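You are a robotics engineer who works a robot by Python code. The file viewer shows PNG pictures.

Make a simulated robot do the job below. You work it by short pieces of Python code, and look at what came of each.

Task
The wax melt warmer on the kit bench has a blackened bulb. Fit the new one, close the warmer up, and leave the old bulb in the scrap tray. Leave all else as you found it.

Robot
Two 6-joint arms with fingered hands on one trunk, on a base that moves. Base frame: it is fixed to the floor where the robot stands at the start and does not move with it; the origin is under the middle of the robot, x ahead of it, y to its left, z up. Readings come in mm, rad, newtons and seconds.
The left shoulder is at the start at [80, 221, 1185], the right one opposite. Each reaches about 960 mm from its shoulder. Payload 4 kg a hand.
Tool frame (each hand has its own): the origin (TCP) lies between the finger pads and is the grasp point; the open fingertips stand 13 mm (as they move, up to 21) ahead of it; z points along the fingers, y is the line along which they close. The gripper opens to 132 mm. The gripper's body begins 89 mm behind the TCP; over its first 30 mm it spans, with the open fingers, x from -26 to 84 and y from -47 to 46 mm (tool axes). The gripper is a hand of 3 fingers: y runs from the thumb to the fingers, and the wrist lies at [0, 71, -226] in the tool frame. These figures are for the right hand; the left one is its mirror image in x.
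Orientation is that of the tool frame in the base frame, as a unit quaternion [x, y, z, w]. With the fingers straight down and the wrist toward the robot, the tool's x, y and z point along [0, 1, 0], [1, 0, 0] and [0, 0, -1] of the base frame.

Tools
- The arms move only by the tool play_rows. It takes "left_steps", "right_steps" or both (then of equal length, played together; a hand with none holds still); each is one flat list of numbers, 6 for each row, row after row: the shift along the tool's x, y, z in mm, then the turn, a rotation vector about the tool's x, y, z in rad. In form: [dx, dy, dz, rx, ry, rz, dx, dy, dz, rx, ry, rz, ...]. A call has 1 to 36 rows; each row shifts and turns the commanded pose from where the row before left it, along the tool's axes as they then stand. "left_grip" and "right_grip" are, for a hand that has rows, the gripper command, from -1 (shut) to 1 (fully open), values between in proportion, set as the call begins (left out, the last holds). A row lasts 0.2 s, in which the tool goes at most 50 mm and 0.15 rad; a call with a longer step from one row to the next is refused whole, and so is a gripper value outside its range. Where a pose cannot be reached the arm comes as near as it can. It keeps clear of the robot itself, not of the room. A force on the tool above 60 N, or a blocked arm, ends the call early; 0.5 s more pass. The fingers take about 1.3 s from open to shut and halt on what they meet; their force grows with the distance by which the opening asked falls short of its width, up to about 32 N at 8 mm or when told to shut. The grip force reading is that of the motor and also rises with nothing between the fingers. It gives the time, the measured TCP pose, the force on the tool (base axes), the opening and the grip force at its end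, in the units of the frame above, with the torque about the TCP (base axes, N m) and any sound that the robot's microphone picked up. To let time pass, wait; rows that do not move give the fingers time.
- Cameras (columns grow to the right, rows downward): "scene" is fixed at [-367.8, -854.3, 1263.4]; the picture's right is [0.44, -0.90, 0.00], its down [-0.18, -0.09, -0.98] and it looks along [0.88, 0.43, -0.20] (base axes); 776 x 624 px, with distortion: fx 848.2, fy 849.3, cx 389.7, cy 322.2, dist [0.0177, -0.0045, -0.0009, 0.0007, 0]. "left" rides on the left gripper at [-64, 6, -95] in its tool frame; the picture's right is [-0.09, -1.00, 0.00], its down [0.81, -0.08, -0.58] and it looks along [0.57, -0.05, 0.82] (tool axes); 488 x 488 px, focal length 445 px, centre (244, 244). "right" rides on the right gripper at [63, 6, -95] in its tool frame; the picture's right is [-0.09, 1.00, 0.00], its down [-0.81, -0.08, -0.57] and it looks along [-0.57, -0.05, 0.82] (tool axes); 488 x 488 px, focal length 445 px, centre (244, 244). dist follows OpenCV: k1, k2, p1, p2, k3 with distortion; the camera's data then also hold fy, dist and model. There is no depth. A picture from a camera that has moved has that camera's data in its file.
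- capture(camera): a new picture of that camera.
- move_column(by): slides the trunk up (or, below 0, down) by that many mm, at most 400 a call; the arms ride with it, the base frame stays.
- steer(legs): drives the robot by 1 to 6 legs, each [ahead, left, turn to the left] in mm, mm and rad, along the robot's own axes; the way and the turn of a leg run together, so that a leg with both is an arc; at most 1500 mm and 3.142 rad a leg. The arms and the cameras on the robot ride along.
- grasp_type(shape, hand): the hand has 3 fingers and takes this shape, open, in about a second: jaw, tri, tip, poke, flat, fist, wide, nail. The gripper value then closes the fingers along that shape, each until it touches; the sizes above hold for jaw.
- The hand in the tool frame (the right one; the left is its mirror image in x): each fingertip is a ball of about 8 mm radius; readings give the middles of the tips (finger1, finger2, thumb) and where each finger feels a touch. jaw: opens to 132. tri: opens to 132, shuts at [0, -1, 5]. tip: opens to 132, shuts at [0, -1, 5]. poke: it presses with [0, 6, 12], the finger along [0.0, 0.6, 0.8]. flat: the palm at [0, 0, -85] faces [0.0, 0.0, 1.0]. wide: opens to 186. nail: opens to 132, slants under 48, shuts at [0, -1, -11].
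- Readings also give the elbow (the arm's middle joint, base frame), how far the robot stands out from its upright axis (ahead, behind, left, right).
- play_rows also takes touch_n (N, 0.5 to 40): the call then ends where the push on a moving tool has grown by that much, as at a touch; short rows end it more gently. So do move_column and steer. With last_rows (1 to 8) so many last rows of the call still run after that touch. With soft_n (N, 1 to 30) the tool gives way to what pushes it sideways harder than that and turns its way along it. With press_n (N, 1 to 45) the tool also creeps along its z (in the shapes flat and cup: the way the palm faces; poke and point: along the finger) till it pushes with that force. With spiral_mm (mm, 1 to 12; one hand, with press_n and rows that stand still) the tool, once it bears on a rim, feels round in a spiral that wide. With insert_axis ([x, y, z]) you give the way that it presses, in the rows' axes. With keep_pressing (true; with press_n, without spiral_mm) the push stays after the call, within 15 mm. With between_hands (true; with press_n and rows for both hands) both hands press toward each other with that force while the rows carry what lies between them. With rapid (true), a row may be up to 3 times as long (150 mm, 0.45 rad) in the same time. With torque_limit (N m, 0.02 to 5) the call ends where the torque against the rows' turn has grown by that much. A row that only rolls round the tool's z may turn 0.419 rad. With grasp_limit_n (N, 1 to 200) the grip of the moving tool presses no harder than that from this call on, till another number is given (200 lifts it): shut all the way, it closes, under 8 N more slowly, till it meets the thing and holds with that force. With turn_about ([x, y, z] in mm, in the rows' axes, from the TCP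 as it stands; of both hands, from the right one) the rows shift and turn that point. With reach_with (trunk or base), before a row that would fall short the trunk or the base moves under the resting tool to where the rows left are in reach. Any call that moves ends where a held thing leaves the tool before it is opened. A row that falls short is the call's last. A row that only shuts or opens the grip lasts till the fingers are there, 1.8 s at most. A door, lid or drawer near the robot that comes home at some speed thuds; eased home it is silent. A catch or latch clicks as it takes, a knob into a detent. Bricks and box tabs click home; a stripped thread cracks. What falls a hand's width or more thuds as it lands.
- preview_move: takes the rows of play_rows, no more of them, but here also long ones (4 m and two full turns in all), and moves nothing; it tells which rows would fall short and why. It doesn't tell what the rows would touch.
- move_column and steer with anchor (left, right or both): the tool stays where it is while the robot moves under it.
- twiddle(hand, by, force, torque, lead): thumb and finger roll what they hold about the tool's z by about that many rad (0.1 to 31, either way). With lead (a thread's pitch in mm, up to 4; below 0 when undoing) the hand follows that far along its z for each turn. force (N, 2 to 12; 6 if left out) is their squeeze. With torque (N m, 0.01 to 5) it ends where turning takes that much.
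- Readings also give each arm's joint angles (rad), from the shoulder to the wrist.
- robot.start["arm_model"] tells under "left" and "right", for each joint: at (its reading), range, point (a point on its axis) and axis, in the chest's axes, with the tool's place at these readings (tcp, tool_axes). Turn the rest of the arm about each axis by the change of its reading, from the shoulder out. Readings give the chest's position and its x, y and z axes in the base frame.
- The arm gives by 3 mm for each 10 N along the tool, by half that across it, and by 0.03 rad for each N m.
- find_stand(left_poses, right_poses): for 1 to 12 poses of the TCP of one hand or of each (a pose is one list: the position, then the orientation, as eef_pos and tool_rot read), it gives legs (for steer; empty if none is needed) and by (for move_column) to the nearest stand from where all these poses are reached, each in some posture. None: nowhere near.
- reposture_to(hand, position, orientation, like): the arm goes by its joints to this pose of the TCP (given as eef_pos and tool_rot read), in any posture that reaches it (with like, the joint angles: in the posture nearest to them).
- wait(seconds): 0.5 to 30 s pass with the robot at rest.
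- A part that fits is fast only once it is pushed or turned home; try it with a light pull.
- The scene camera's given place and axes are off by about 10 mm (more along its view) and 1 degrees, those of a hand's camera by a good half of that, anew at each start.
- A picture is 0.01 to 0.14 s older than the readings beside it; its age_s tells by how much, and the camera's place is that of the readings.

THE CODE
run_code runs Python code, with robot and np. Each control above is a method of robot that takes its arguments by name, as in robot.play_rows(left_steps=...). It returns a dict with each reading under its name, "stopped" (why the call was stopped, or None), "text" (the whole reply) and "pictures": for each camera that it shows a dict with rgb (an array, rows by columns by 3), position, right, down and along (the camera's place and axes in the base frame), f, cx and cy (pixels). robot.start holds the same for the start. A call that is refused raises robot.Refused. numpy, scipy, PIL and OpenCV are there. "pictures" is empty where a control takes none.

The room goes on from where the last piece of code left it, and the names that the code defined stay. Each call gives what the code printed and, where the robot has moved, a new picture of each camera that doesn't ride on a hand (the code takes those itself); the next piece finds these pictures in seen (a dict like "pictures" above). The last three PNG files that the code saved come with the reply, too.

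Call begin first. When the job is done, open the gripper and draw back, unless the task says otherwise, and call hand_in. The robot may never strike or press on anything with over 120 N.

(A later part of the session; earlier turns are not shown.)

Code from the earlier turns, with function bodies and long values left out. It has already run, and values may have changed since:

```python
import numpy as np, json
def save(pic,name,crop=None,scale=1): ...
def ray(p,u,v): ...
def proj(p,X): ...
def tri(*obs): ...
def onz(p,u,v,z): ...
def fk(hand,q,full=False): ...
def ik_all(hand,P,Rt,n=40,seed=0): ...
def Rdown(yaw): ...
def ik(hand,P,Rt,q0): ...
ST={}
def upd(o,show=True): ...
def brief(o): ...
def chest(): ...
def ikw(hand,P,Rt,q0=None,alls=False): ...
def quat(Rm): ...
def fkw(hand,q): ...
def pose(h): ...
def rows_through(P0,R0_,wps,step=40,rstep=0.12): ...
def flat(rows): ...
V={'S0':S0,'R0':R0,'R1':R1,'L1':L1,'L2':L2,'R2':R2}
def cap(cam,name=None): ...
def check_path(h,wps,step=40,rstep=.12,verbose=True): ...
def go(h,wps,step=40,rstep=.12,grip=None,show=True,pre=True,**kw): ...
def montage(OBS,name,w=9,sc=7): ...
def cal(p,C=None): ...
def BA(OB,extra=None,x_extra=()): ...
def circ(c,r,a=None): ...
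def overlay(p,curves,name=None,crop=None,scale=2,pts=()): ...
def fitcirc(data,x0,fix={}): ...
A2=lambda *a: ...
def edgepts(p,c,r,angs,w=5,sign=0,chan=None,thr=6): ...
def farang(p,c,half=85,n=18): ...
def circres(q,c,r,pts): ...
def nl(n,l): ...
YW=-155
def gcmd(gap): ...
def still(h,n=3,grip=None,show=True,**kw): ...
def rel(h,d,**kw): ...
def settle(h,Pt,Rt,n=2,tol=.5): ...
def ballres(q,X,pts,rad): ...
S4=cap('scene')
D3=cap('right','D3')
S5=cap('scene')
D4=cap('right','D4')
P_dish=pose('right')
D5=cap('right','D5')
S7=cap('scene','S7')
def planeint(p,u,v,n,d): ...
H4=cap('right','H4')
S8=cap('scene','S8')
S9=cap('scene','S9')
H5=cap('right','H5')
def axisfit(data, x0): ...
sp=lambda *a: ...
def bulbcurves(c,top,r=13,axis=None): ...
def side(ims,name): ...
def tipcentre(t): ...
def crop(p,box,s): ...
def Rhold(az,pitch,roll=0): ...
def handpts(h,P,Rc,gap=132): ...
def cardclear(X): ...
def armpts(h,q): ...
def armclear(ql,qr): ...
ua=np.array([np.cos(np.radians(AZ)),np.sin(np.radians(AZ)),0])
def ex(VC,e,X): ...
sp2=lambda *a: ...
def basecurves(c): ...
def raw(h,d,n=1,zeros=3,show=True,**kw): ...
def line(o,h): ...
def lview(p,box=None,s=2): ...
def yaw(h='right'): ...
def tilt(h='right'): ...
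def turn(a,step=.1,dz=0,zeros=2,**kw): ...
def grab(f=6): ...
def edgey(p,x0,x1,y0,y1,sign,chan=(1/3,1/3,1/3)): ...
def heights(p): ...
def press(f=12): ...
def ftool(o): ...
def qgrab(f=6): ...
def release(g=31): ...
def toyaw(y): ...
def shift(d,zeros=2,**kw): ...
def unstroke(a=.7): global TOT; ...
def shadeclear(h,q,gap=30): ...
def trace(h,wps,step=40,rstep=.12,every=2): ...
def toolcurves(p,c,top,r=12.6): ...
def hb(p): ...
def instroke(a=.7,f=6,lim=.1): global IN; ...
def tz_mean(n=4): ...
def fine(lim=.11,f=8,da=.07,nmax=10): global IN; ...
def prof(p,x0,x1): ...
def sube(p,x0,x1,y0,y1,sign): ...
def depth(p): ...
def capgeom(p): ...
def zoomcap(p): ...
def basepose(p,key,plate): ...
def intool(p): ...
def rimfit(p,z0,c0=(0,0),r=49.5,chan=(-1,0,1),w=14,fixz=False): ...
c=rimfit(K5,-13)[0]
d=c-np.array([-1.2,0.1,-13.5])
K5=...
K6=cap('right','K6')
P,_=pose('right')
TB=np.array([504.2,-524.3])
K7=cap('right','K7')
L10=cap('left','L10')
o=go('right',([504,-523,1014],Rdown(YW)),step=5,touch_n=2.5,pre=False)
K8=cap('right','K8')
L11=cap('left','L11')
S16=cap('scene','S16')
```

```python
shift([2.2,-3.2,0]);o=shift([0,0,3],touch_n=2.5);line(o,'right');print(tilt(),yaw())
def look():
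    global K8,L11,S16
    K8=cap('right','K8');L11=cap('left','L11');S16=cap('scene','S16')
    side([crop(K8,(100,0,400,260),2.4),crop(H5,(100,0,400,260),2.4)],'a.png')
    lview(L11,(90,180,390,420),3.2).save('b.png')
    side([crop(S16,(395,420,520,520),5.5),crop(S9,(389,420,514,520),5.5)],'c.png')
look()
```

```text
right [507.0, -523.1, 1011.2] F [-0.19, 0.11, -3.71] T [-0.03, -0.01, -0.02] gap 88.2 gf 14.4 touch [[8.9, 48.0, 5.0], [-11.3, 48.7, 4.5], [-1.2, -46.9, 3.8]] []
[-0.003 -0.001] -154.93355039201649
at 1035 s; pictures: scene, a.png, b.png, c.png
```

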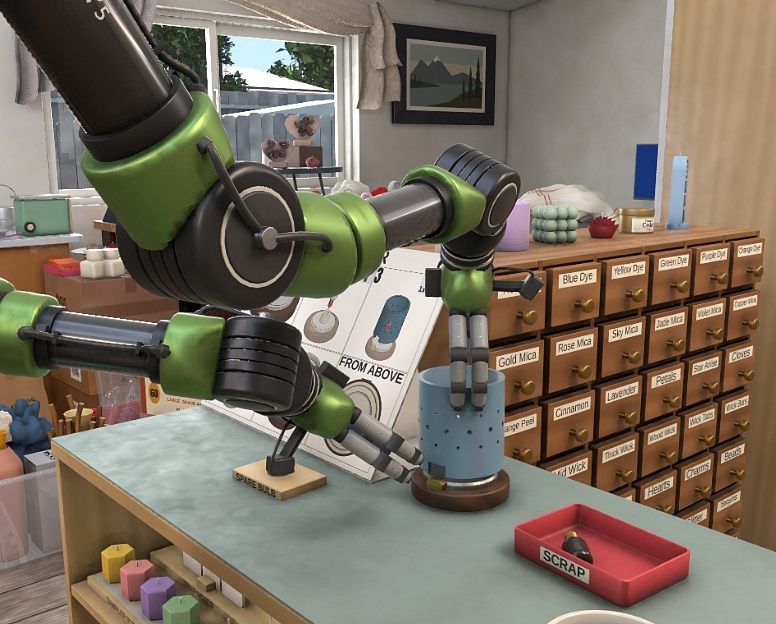

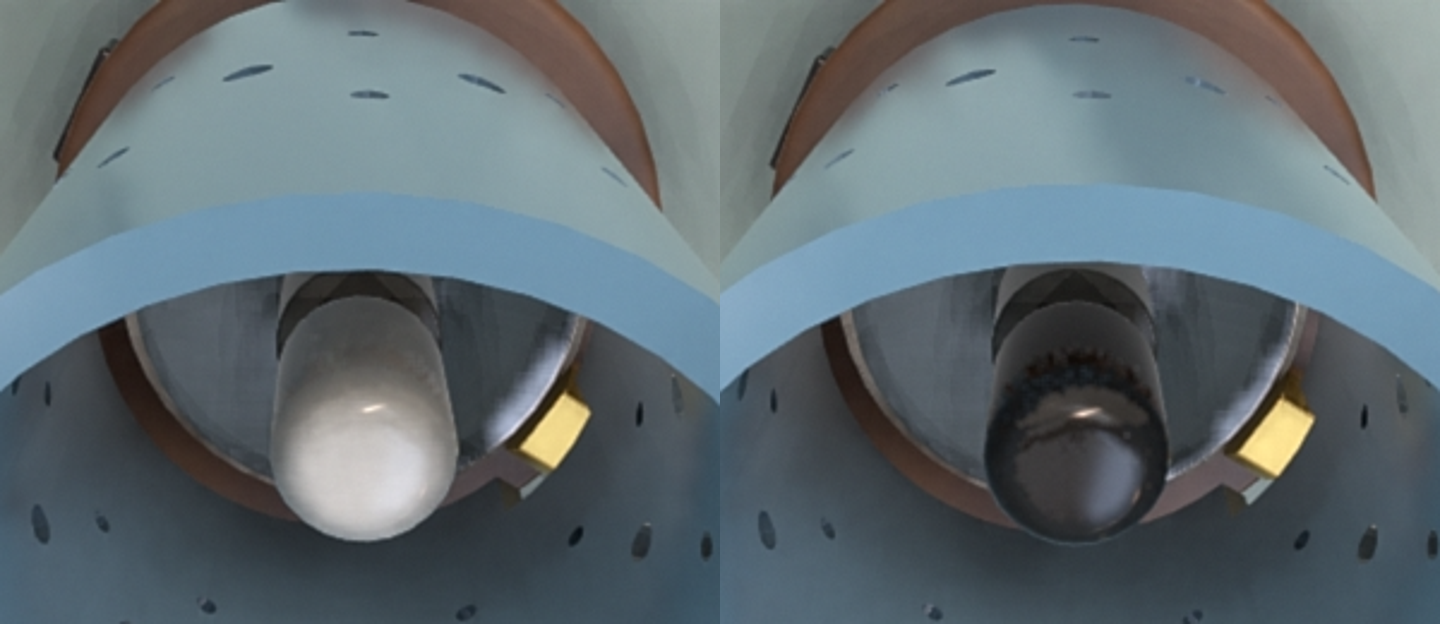

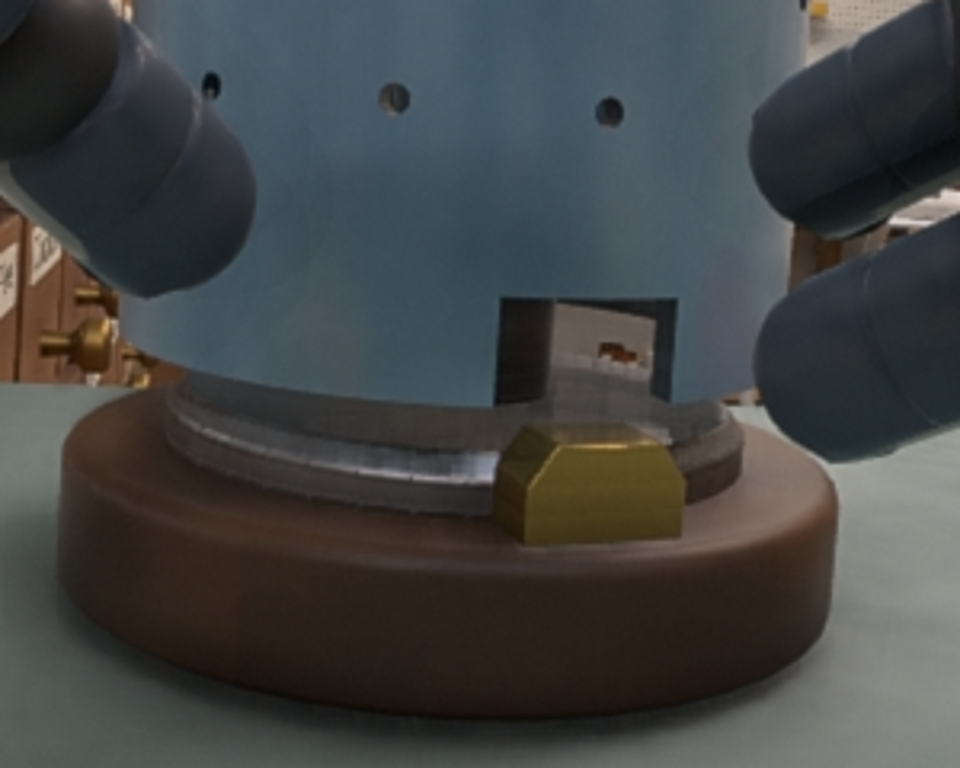

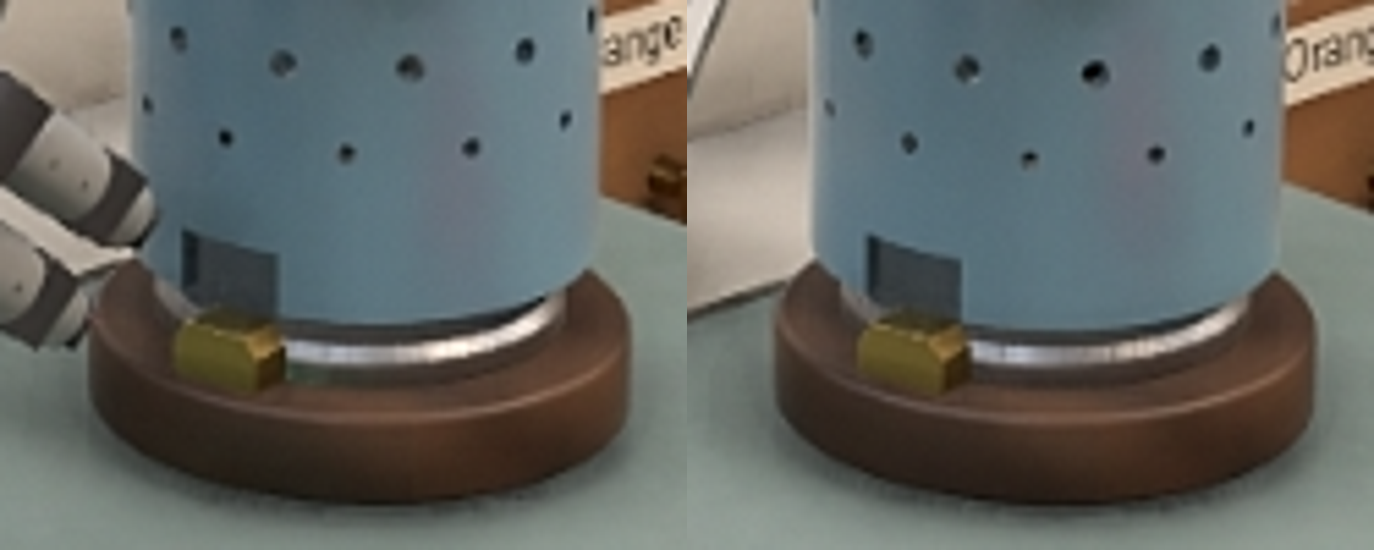

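```python
shift([-.6,1.2,0])
o=upd(robot.play_rows(right_steps=[0,0,.7,0,0,0]*27,touch_n=3),False);line(o,'right');print(o['stopped'])
o=still('right',4,show=False);line(o,'right');print(ftool(o),[l for l in o['text'].split('\n') if not l.startswith(('left','right','chest','robot','stands','trunk'))])
K9=cap('right','K9');L12=cap('left','L12');S17=cap('scene','S17')
side([crop(K9,(100,0,400,260),2.4),crop(H4,(100,0,400,260),2.4)],'a.png')
lview(L12,(90,180,390,420),3.2).save('b.png')
side([crop(S17,(395,370,520,520),5.5),crop(S8,(389,370,514,520),5.5)],'c.png')
```

```text
right [505.5, -523.6, 995.9] F [0.7, 0.5, -2.3] T [0.0, -0.06, -0.04] gap 88.3 gf 14.9 touch [[8.9, 47.6, 4.7], [-10.5, 49.2, 5.3], [-0.7, -47.5, 4.7]] []
stopped in row 27 (right hand): the force on the tool changed by as much as was asked; the commanded pose now lies on the row's line, as far along as the tool got
right [505.7, -523.6, 996.0] F [-0.64, -0.15, -2.31] T [0.0, 0.0, 0.0] gap 88.4 gf 14.6 touch [[8.9, 47.7, 4.6], [-10.9, 48.7, 5.0], [-0.6, -47.2, 4.1]] []
[-0.1  0.6  2.3] ['clock: 1042.8']
at 1043 s; pictures: scene, a.png, b.png, c.png
```

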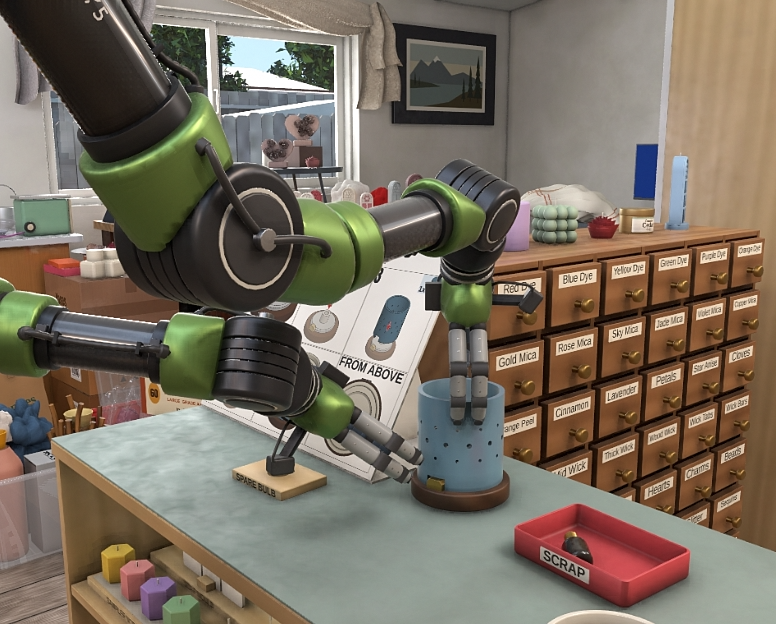

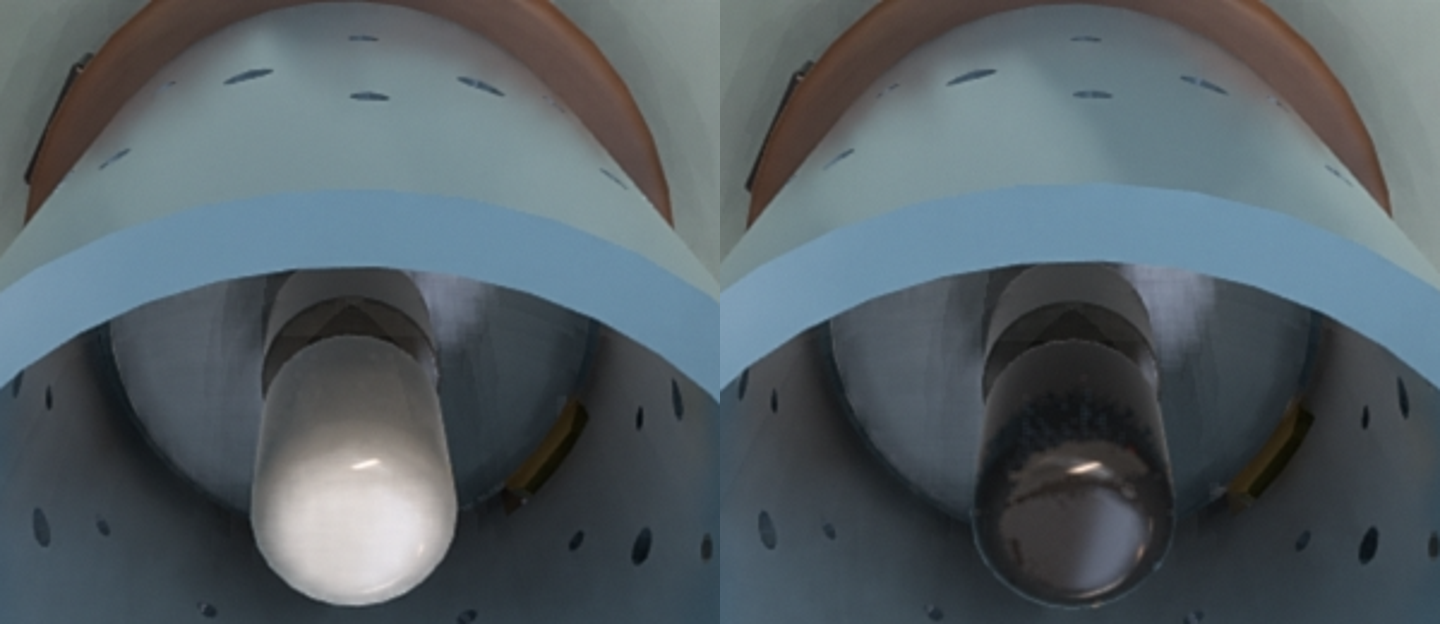

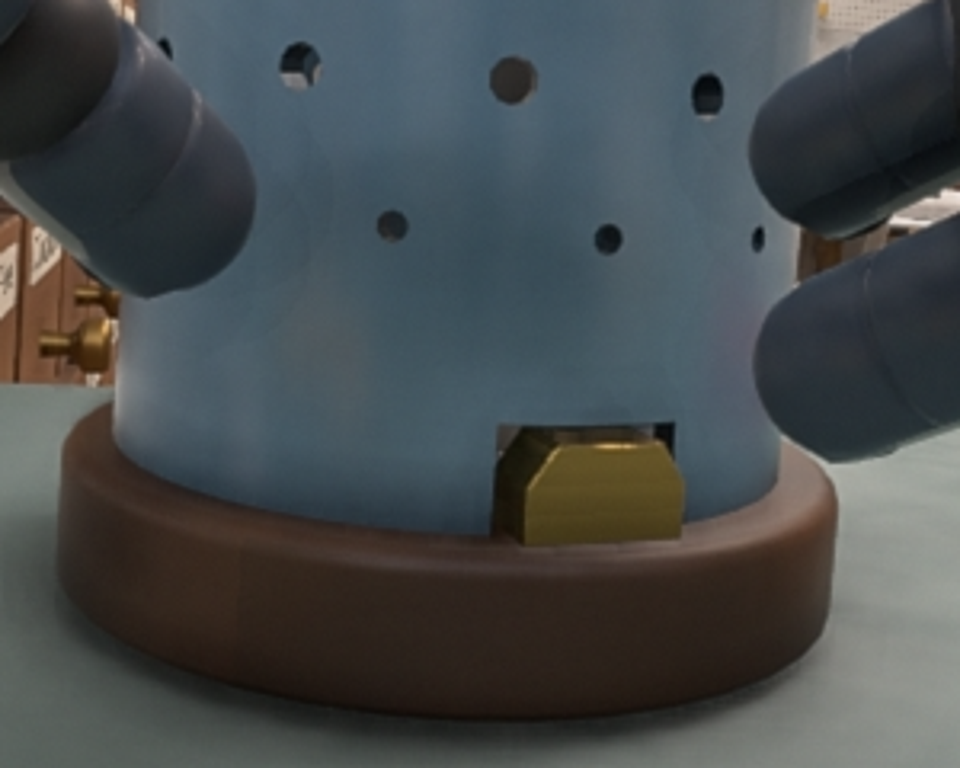

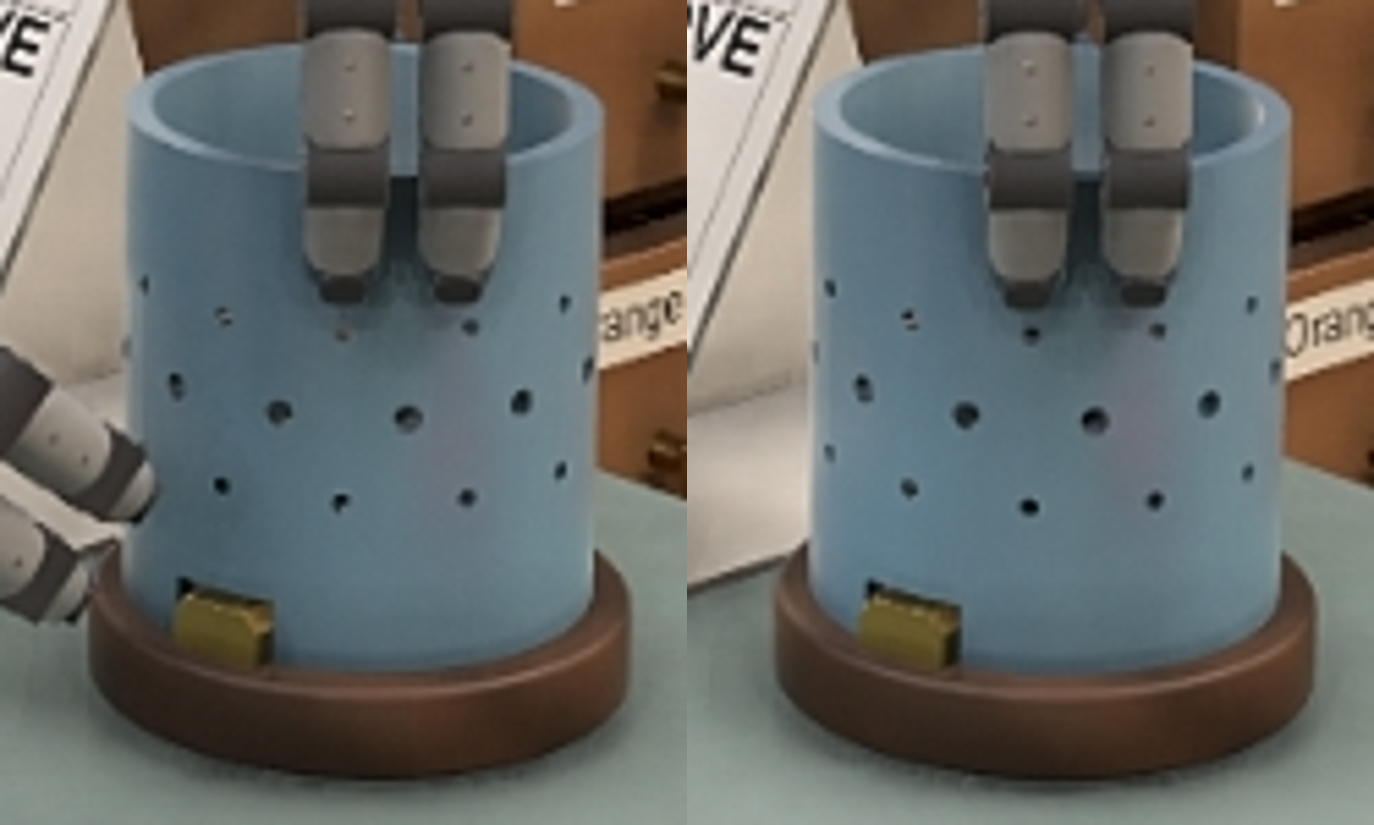

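```python
for i in range(4):
    o=shift([0,0,.8],zeros=3);print(o['right_eef_pos'],ftool(o))
    if ftool(o)[2]<-1.5: break
still('right',3,grip=gcmd(102),show=False);o=still('right',3,grip=gcmd(124),show=False);line(o,'right')
K10=cap('right','K10');print(rimfit(K10,-13));G2=pose('right')
o=raw('right',[0,0,55],n=8,zeros=1,show=False)
K11=cap('right','K11');print(ST['right_eef_pos'],rimfit(K11,42))
L13=cap('left','L13');S18=cap('scene','S18')
side([crop(S18,(395,370,520,520),5),crop(S7,(389,370,514,520),5)],'c.png')
Pd=P_dish[0]
go('right',[([440,-640,1050],Rdown(YW)),([Pd[0],Pd[1],1010],None),([Pd[0],Pd[1],950],None)],step=25,grip=1)
D6=cap('right','D6');side([crop(D6,(0,0,488,488),1.4),crop(D5,(0,0,488,488),1.4)],'a.png');print(D5['tool'][0])
```

```text
[505.4, -523.4, 995.9] [ 1.2 -0.3  1.2]
[505.6, -523.5, 995.7] [0.7 0.8 0.1]
[505.8, -523.4, 995.5] [-0.2  1.6 -1.3]
[506.5, -523.6, 996.6] [-0.8  1.6 -3.9]
right [506.4, -523.9, 997.1] F [-0.02, -0.28, 0.16] T [0.02, 0.02, -0.03] gap 123.4 gf 0.0 touch None []
(array([ -1.5 ,  -0.51, -13.61]), 34, 0.17)
[507.1, -524.9, 1049.4] (array([-1.42, -1.3 , 37.63]), 40, 0.18)
t=1057.2 stopped=None
 left: p=[422.6, -473.0, 946.3] F=[-0.4, 0.1, 0.2] T=[0.01, 0.04, -0.04] gap=43.6 gf=0.1
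 right: p=[210.2, -756.9, 949.6] F=[-0.3, -0.6, 0.0] T=[-0.03, -0.01, -0.03] gap=131.3 gf=0.0
 right joints allow a turn about the tool's z of: [0.873, -0.698]
[ 212.6 -755.7  939.3]
at 1057 s; pictures: scene, c.png, a.png
```

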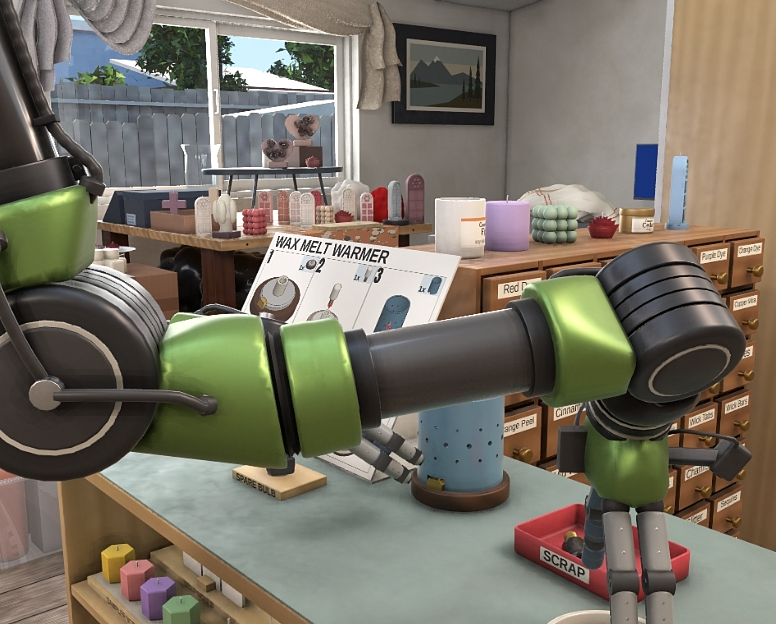

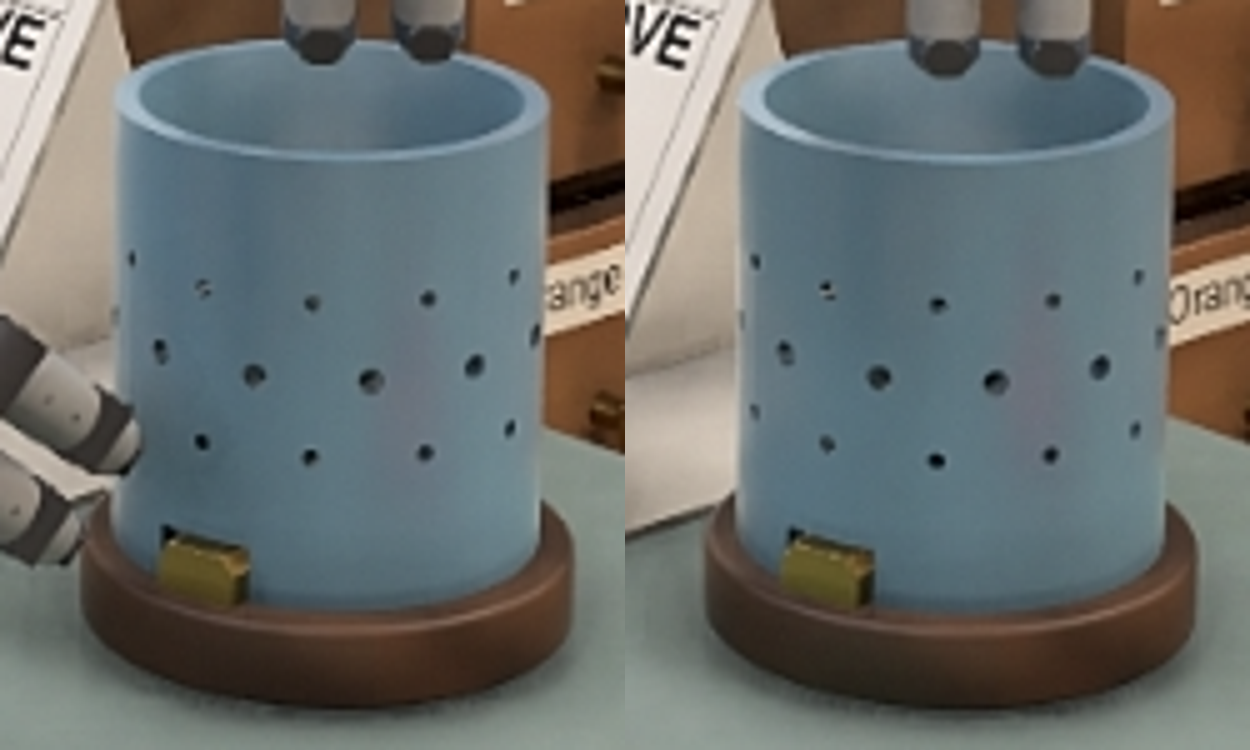

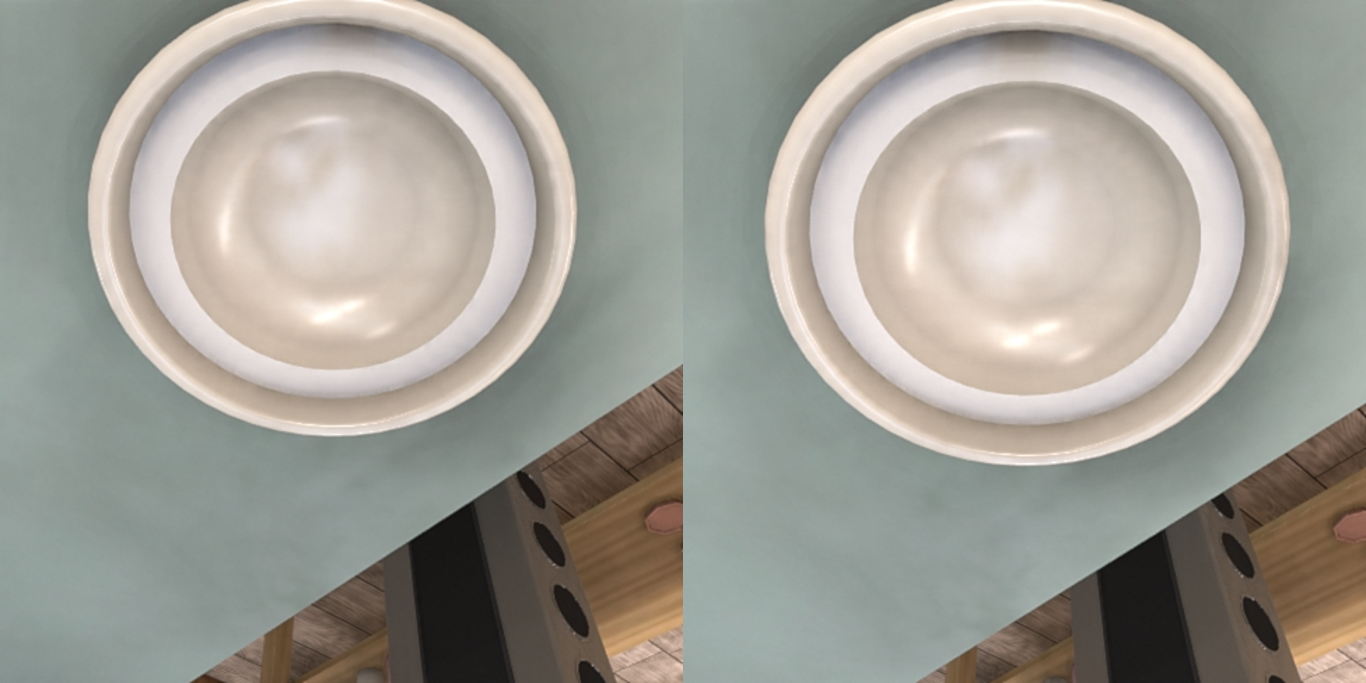

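```python
dfit=lambda p,z:rimfit(p,z,r=54.2,chan=(1,0,0))
for n,z in (('D1',18),('D2',-4),('D4',-4),('D5',27),('D6',37)): print(n,V[n]['tool'][0],dfit(V[n],z))
c=dfit(D6,37)[0]
shift([c[0]+.8,c[1]-.2,0])
o=upd(robot.play_rows(right_steps=[0,0,(c[2]+4)/12,0,0,0]*12+[0]*12,touch_n=3),False);line(o,'right');print(o['stopped'],tilt(),yaw())
D7=cap('right','D7');print(dfit(D7,-4))
side([crop(D7,(0,0,488,488),1.4),crop(D4,(0,0,488,488),1.4)],'a.png')
```

```text
D1 [ 501.3 -517.4 1040.3] (array([-1.62,  0.11, 17.99]), 38, 0.2)
D2 [ 502.9 -516.4 1017.9] (array([-0.12, -1.3 , -4.39]), 35, 0.18)
D4 [ 212.2 -757.7  908.2] (array([ 0.91, -0.79, -5.39]), 40, 0.2)
D5 [ 212.6 -755.7  939.3] (array([ 2.08, -0.06, 24.53]), 40, 0.19)
D6 [ 210.2 -756.9  949.6] (array([ 2.25, -2.69, 35.64]), 40, 0.14)
right [214.0, -757.7, 910.3] F [0.03, -0.06, 0.05] T [0.03, 0.0, -0.01] gap 131.3 gf 0.1 touch None []
None [ 0. -0.] -154.9335989067141
(array([-1.24,  0.14, -2.6 ]), 40, 0.21)
at 1062 s; pictures: scene, a.png
```

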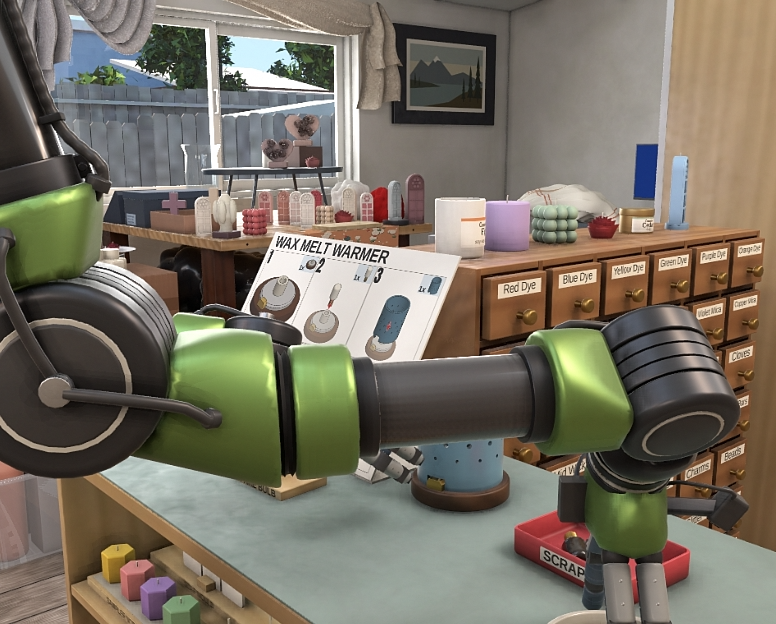

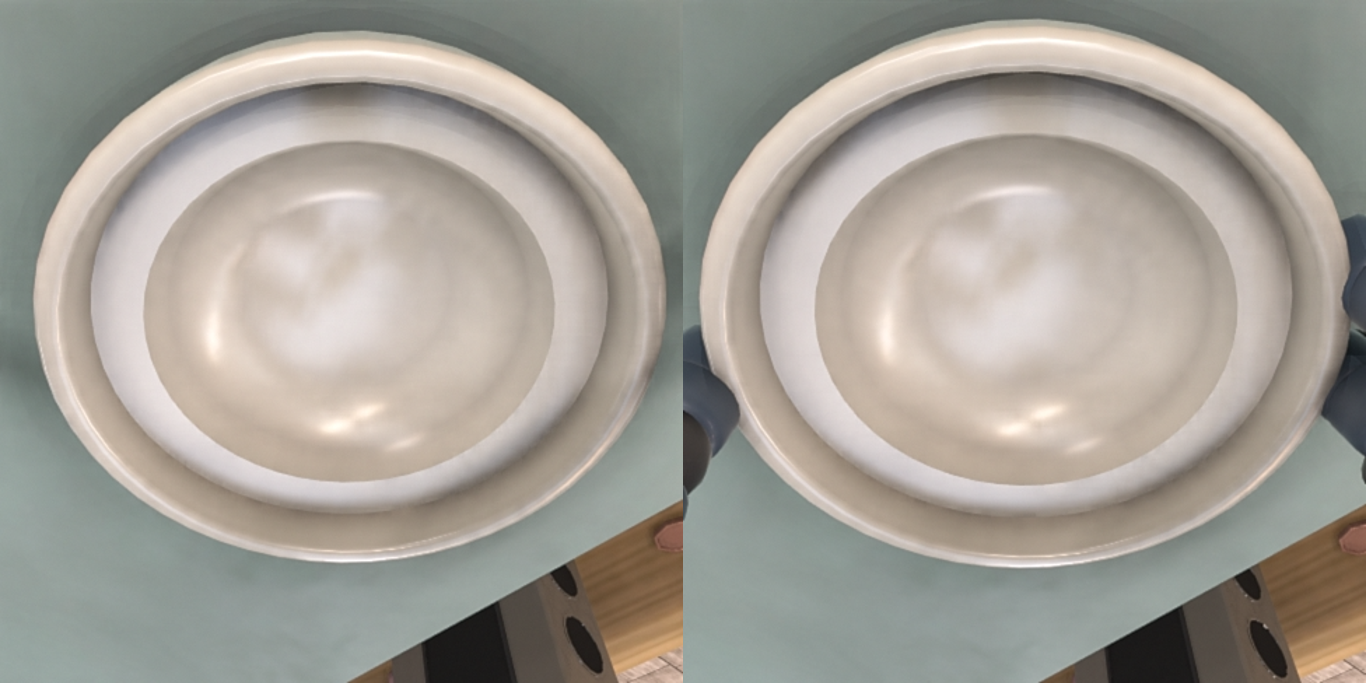

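```python
shift([-.7,.5,1.2]);print(dfit(cap('right'),-4))
still('right',3,grip=gcmd(118),show=False)
still('right',1,grip=-1,grasp_limit_n=10,show=False);o=still('right',5,show=False);line(o,'right')
D8=cap('right','D8');print(dfit(D8,-4))
o=raw('right',[0,0,20],n=8,show=False);line(o,'right')
D9=cap('right','D9');print(dfit(D9,-4))
side([crop(D9,(0,0,488,488),1.4),crop(D3,(0,0,488,488),1.4)],'a.png')
```

```text
(array([-1.11,  0.05, -3.67]), 40, 0.2)
right [213.9, -757.3, 909.5] F [0.16, 0.16, 0.2] T [0.06, 0.02, 0.04] gap 100.9 gf 10.0 touch [[11.1, 52.0, 5.8], [-9.2, 55.7, 4.0], [0.1, -53.6, -2.2]] []
(array([-0.41, -1.91, -4.34]), 40, 0.26)
right [214.9, -757.2, 929.7] F [-0.3, -0.28, -1.21] T [0.02, 0.0, 0.03] gap 100.9 gf 9.9 touch [[11.2, 52.1, 4.7], [-8.5, 55.0, 4.1], [1.0, -54.2, -2.3]] []
(array([-0.51, -2.1 , -4.22]), 40, 0.22)
at 1070 s; pictures: scene, a.png
```

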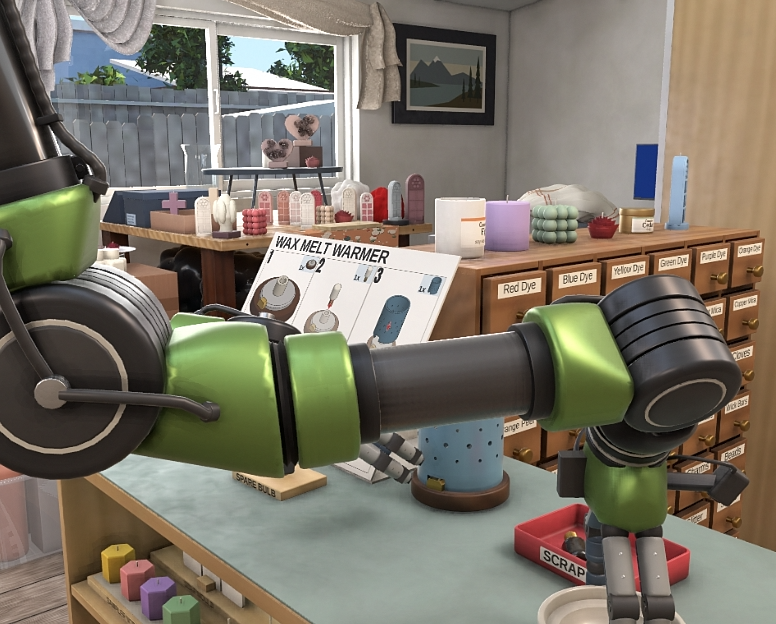

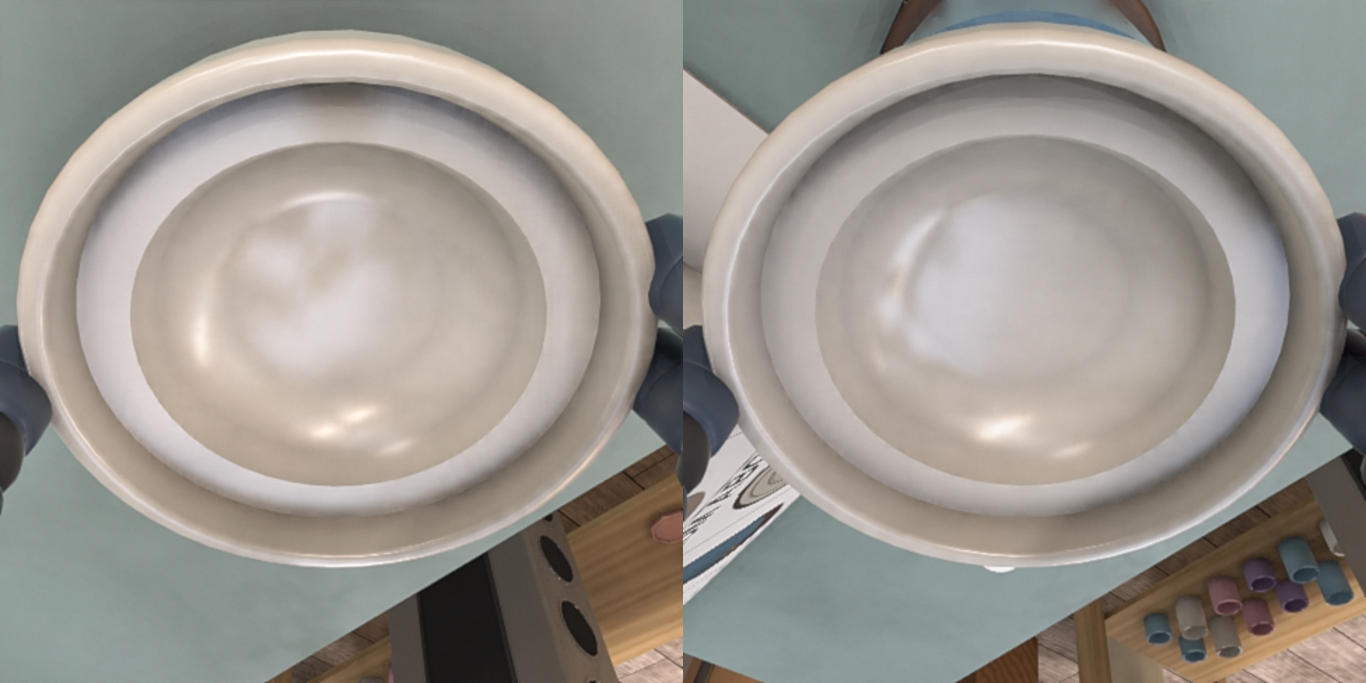

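```python
P,_=pose('right');TD=np.array([505.1,-523.9])
o=go('right',[([P[0],P[1],1030],Rdown(YW)),([430,-630,1068],None),([*TD,1068],None)],step=18);line(o,'right')
Pl,Rl=pose('left')
go('left',(Pl+ua*25+[0,0,40],Rl),step=12,show=False)
D10=cap('right','D10');print(dfit(D10,-4))
S19=cap('scene','S19');L14=cap('left','L14')
side([crop(S19,(395,310,520,520),3.5),crop(S5,(389,310,514,520),3.5),lview(L14,s=1.5)],'c.png')
side([crop(D10,(0,0,488,488),1.4),crop(D3,(0,0,488,488),1.4)],'a.png')
```

```text
t=1076.4 stopped=None
 left: p=[424.0, -472.4, 946.8] F=[-0.7, -0.1, -0.3] T=[-0.02, 0.01, 0.01] gap=43.6 gf=0.1
 right: p=[505.4, -522.1, 1065.6] F=[-0.3, 1.0, -0.1] T=[0.02, 0.02, -0.01] gap=100.3 gf=9.6
 right_touch: [[11.1, 51.7, 5.2], [-9.1, 55.1, 4.3], [0.6, -53.3, -1.9]]
 right joints allow a turn about the tool's z of: [0.175, -1.571]
right [505.4, -522.1, 1065.6] F [-0.3, 1.0, -0.1] T [0.02, 0.02, -0.01] gap 100.3 gf 9.6 touch [[11.1, 51.7, 5.2], [-9.1, 55.1, 4.3], [0.6, -53.3, -1.9]] []
(array([-0.86, -1.93, -4.15]), 39, 0.2)
at 1078 s; pictures: scene, c.png, a.png
```

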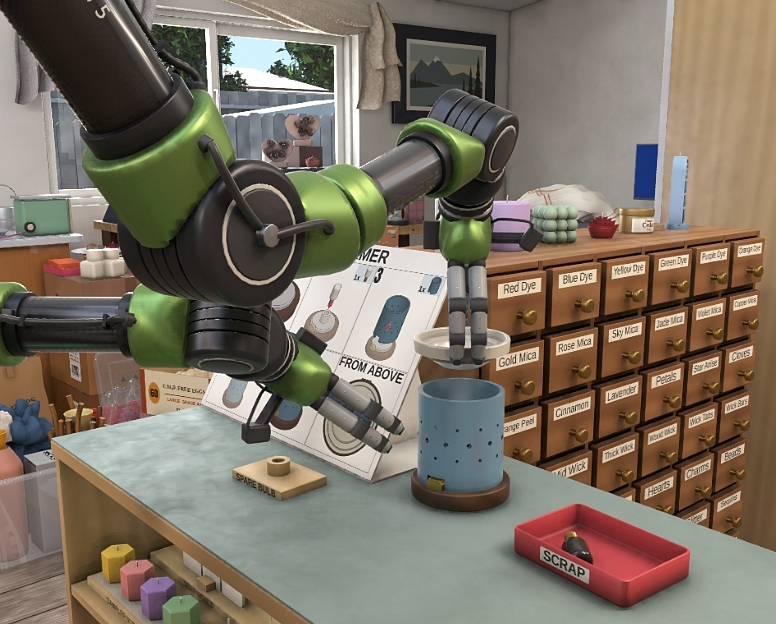

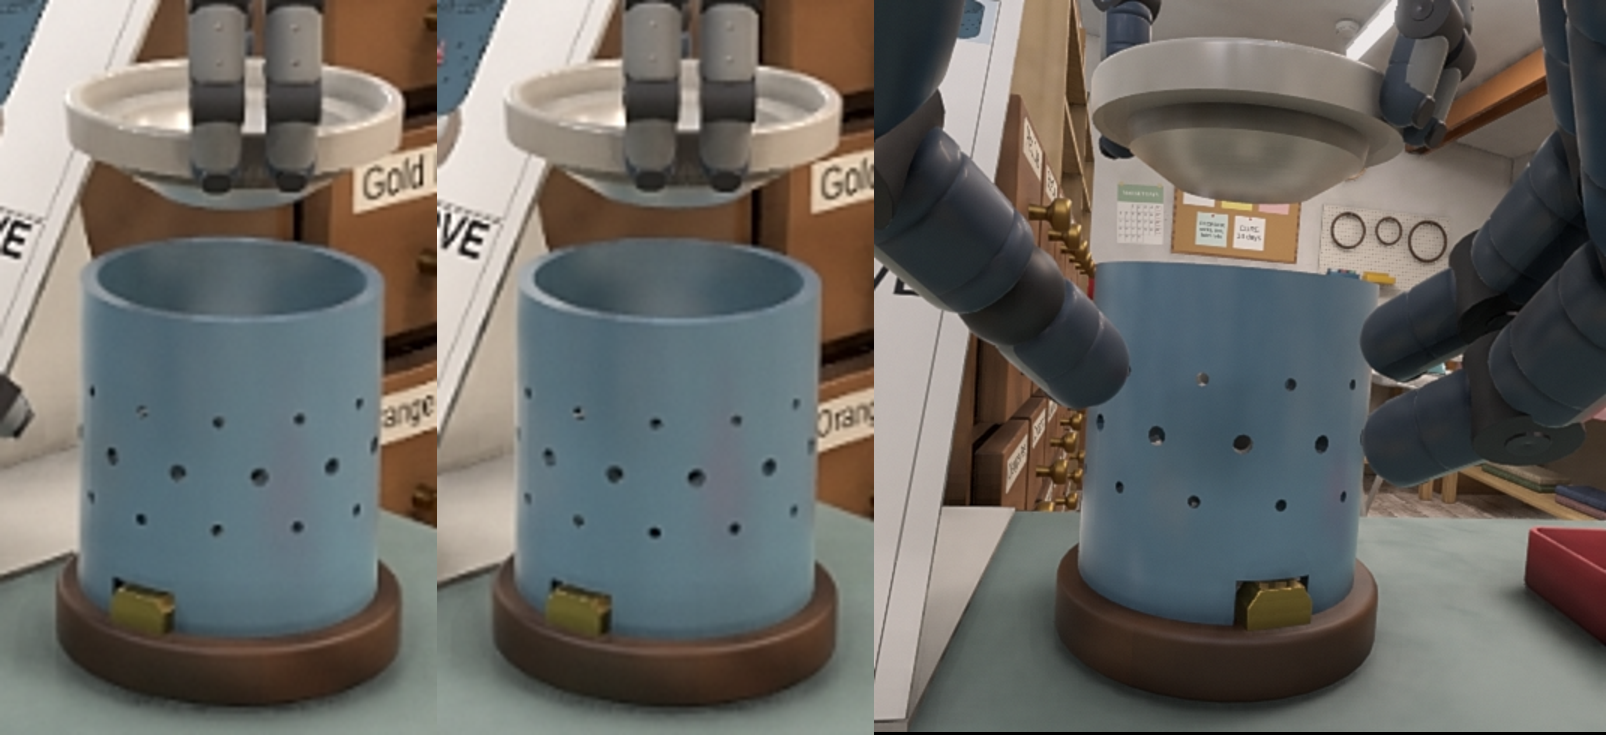

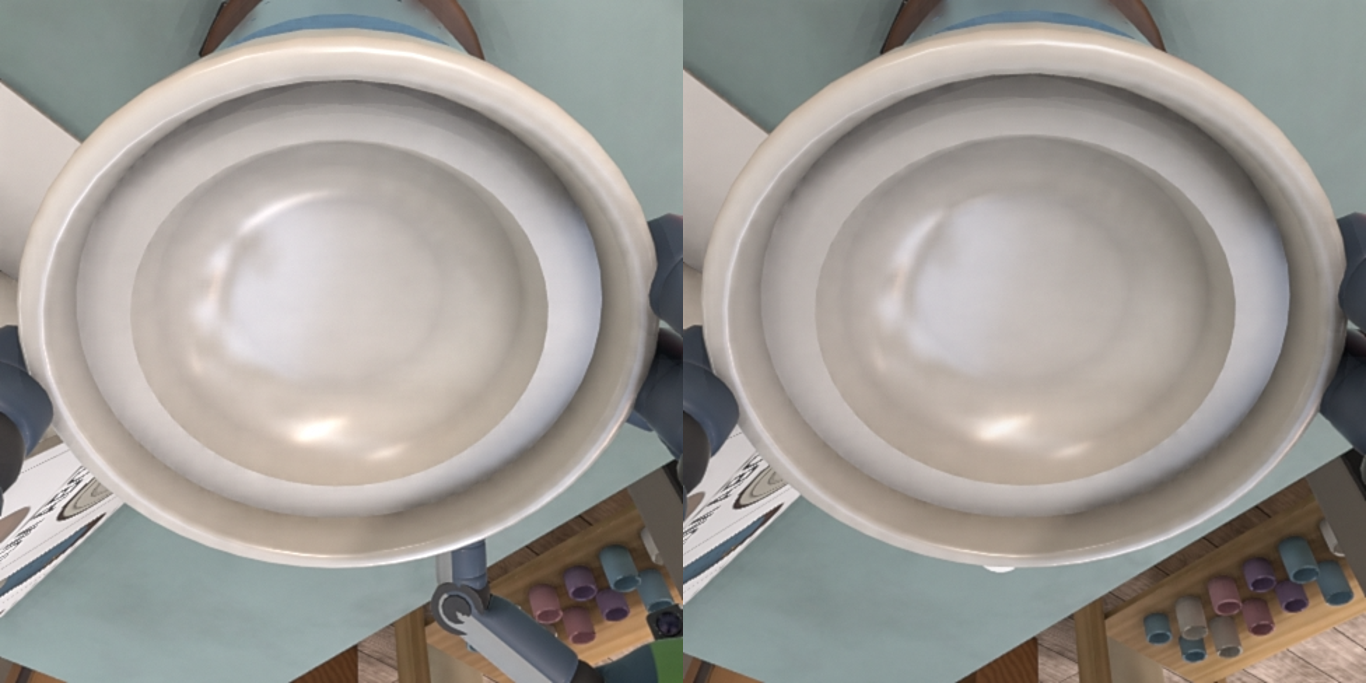

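```python
o=upd(robot.play_rows(right_steps=[0,0,3,0,0,0]*12+[0]*12,touch_n=2.5),False);line(o,'right');print(o['stopped'],tilt())
S20=cap('scene','S20');L15=cap('left','L15')
side([crop(S20,(400,340,525,430),5.5),crop(S4,(394,340,519,430),5.5)],'c.png');lview(L15,(120,70,380,230),4.5).save('a.png')
```

```text
right [504.7, -524.0, 1030.4] F [-0.01, 0.18, -1.22] T [0.01, 0.0, 0.0] gap 100.3 gf 10.0 touch [[10.7, 52.1, 5.3], [-8.4, 55.1, 3.9], [0.6, -53.8, -2.0]] []
None [ 0.005 -0.003]
at 1081 s; pictures: scene, c.png, a.png
```

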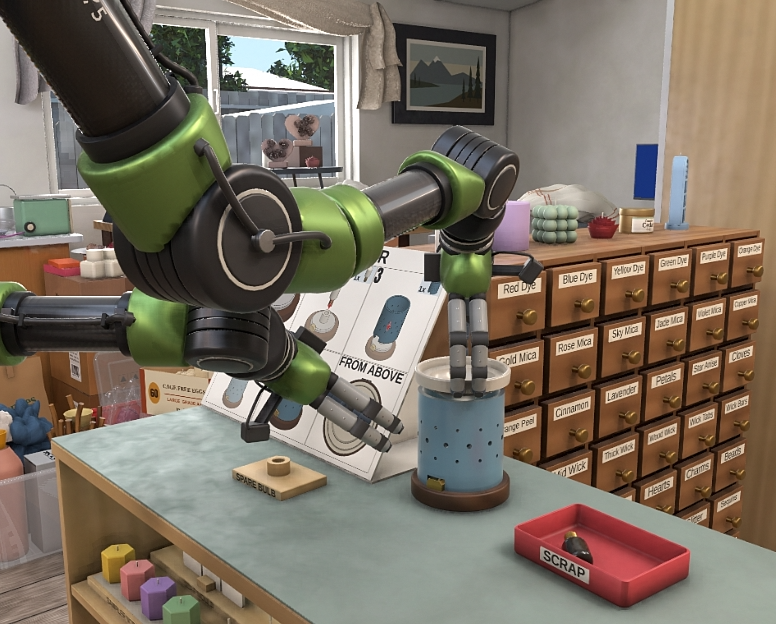

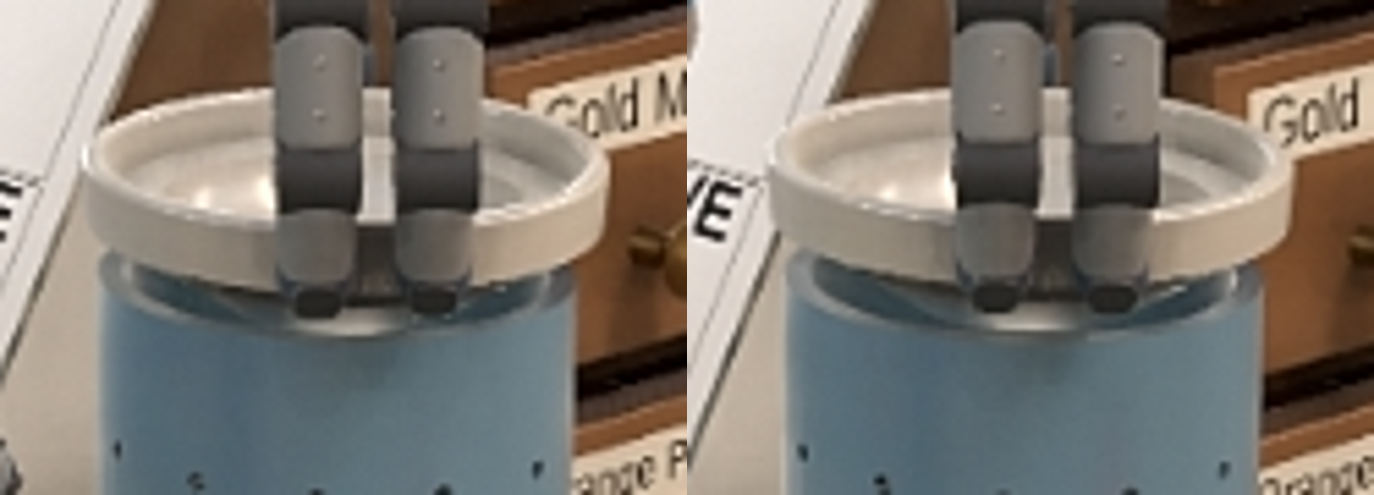

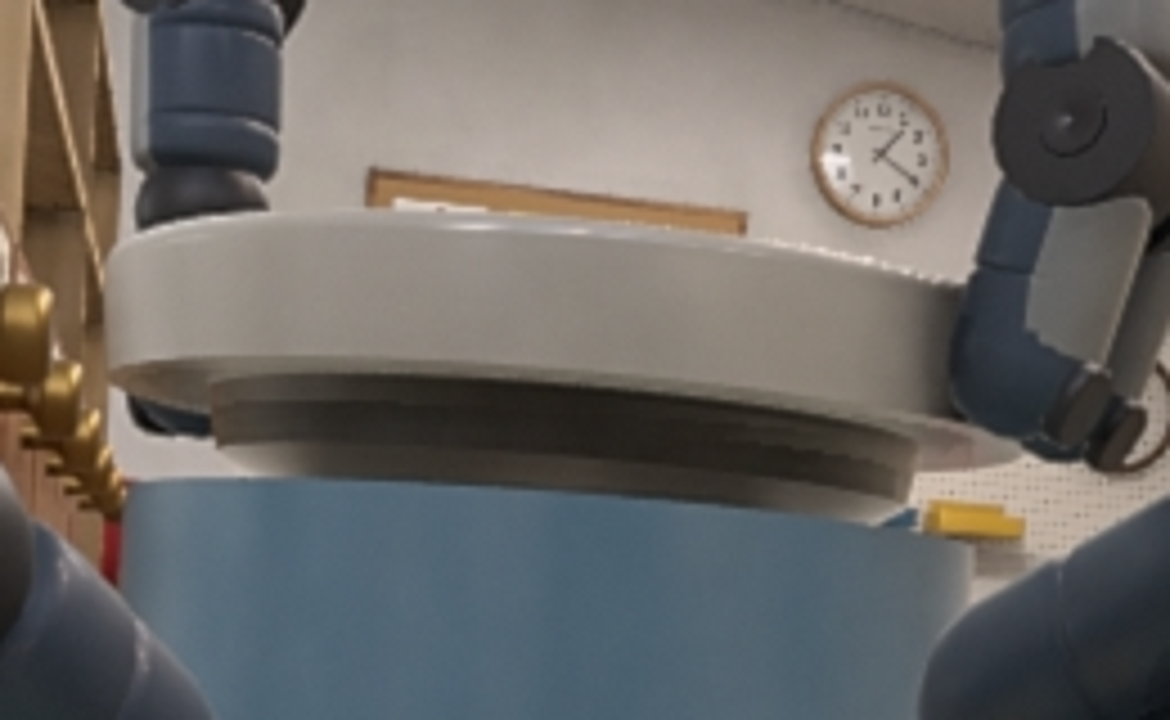

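```python
raw('right',[.1,1.3,0],n=2,zeros=1,show=False)
o=upd(robot.play_rows(right_steps=[0,0,.7,0,0,0]*22,touch_n=2.2),False);line(o,'right');print(o['stopped'])
for i in range(4):
    o=still('right',4,show=False);print(o['right_eef_pos'],ftool(o))
    if ftool(o)[2]<-.3: break
    shift([0,0,.6],zeros=1)
L16=cap('left','L16');lview(L16,(120,90,380,250),4.5).save('a.png')
```

```text
right [504.2, -522.0, 1017.8] F [-0.2, 0.2, -0.3] T [-0.04, 0.06, -0.03] gap 100.1 gf 10.6 touch [[11.1, 51.8, 5.6], [-8.7, 55.0, 4.4], [0.6, -53.8, -2.1]] []
stopped in row 21 (right hand): the force on the tool changed by as much as was asked; the commanded pose now lies on the row's line, as far along as the tool got
[504.6, -521.9, 1017.7] [0.  0.1 0.2]
[504.7, -521.9, 1017.8] [ 0.2 -0.1 -0.1]
[504.7, -521.9, 1017.8] [ 0.2  0.  -0.1]
[505.0, -521.4, 1017.1] [ 0.6 -0.5 -1.6]
at 1091 s; pictures: scene, a.png
```

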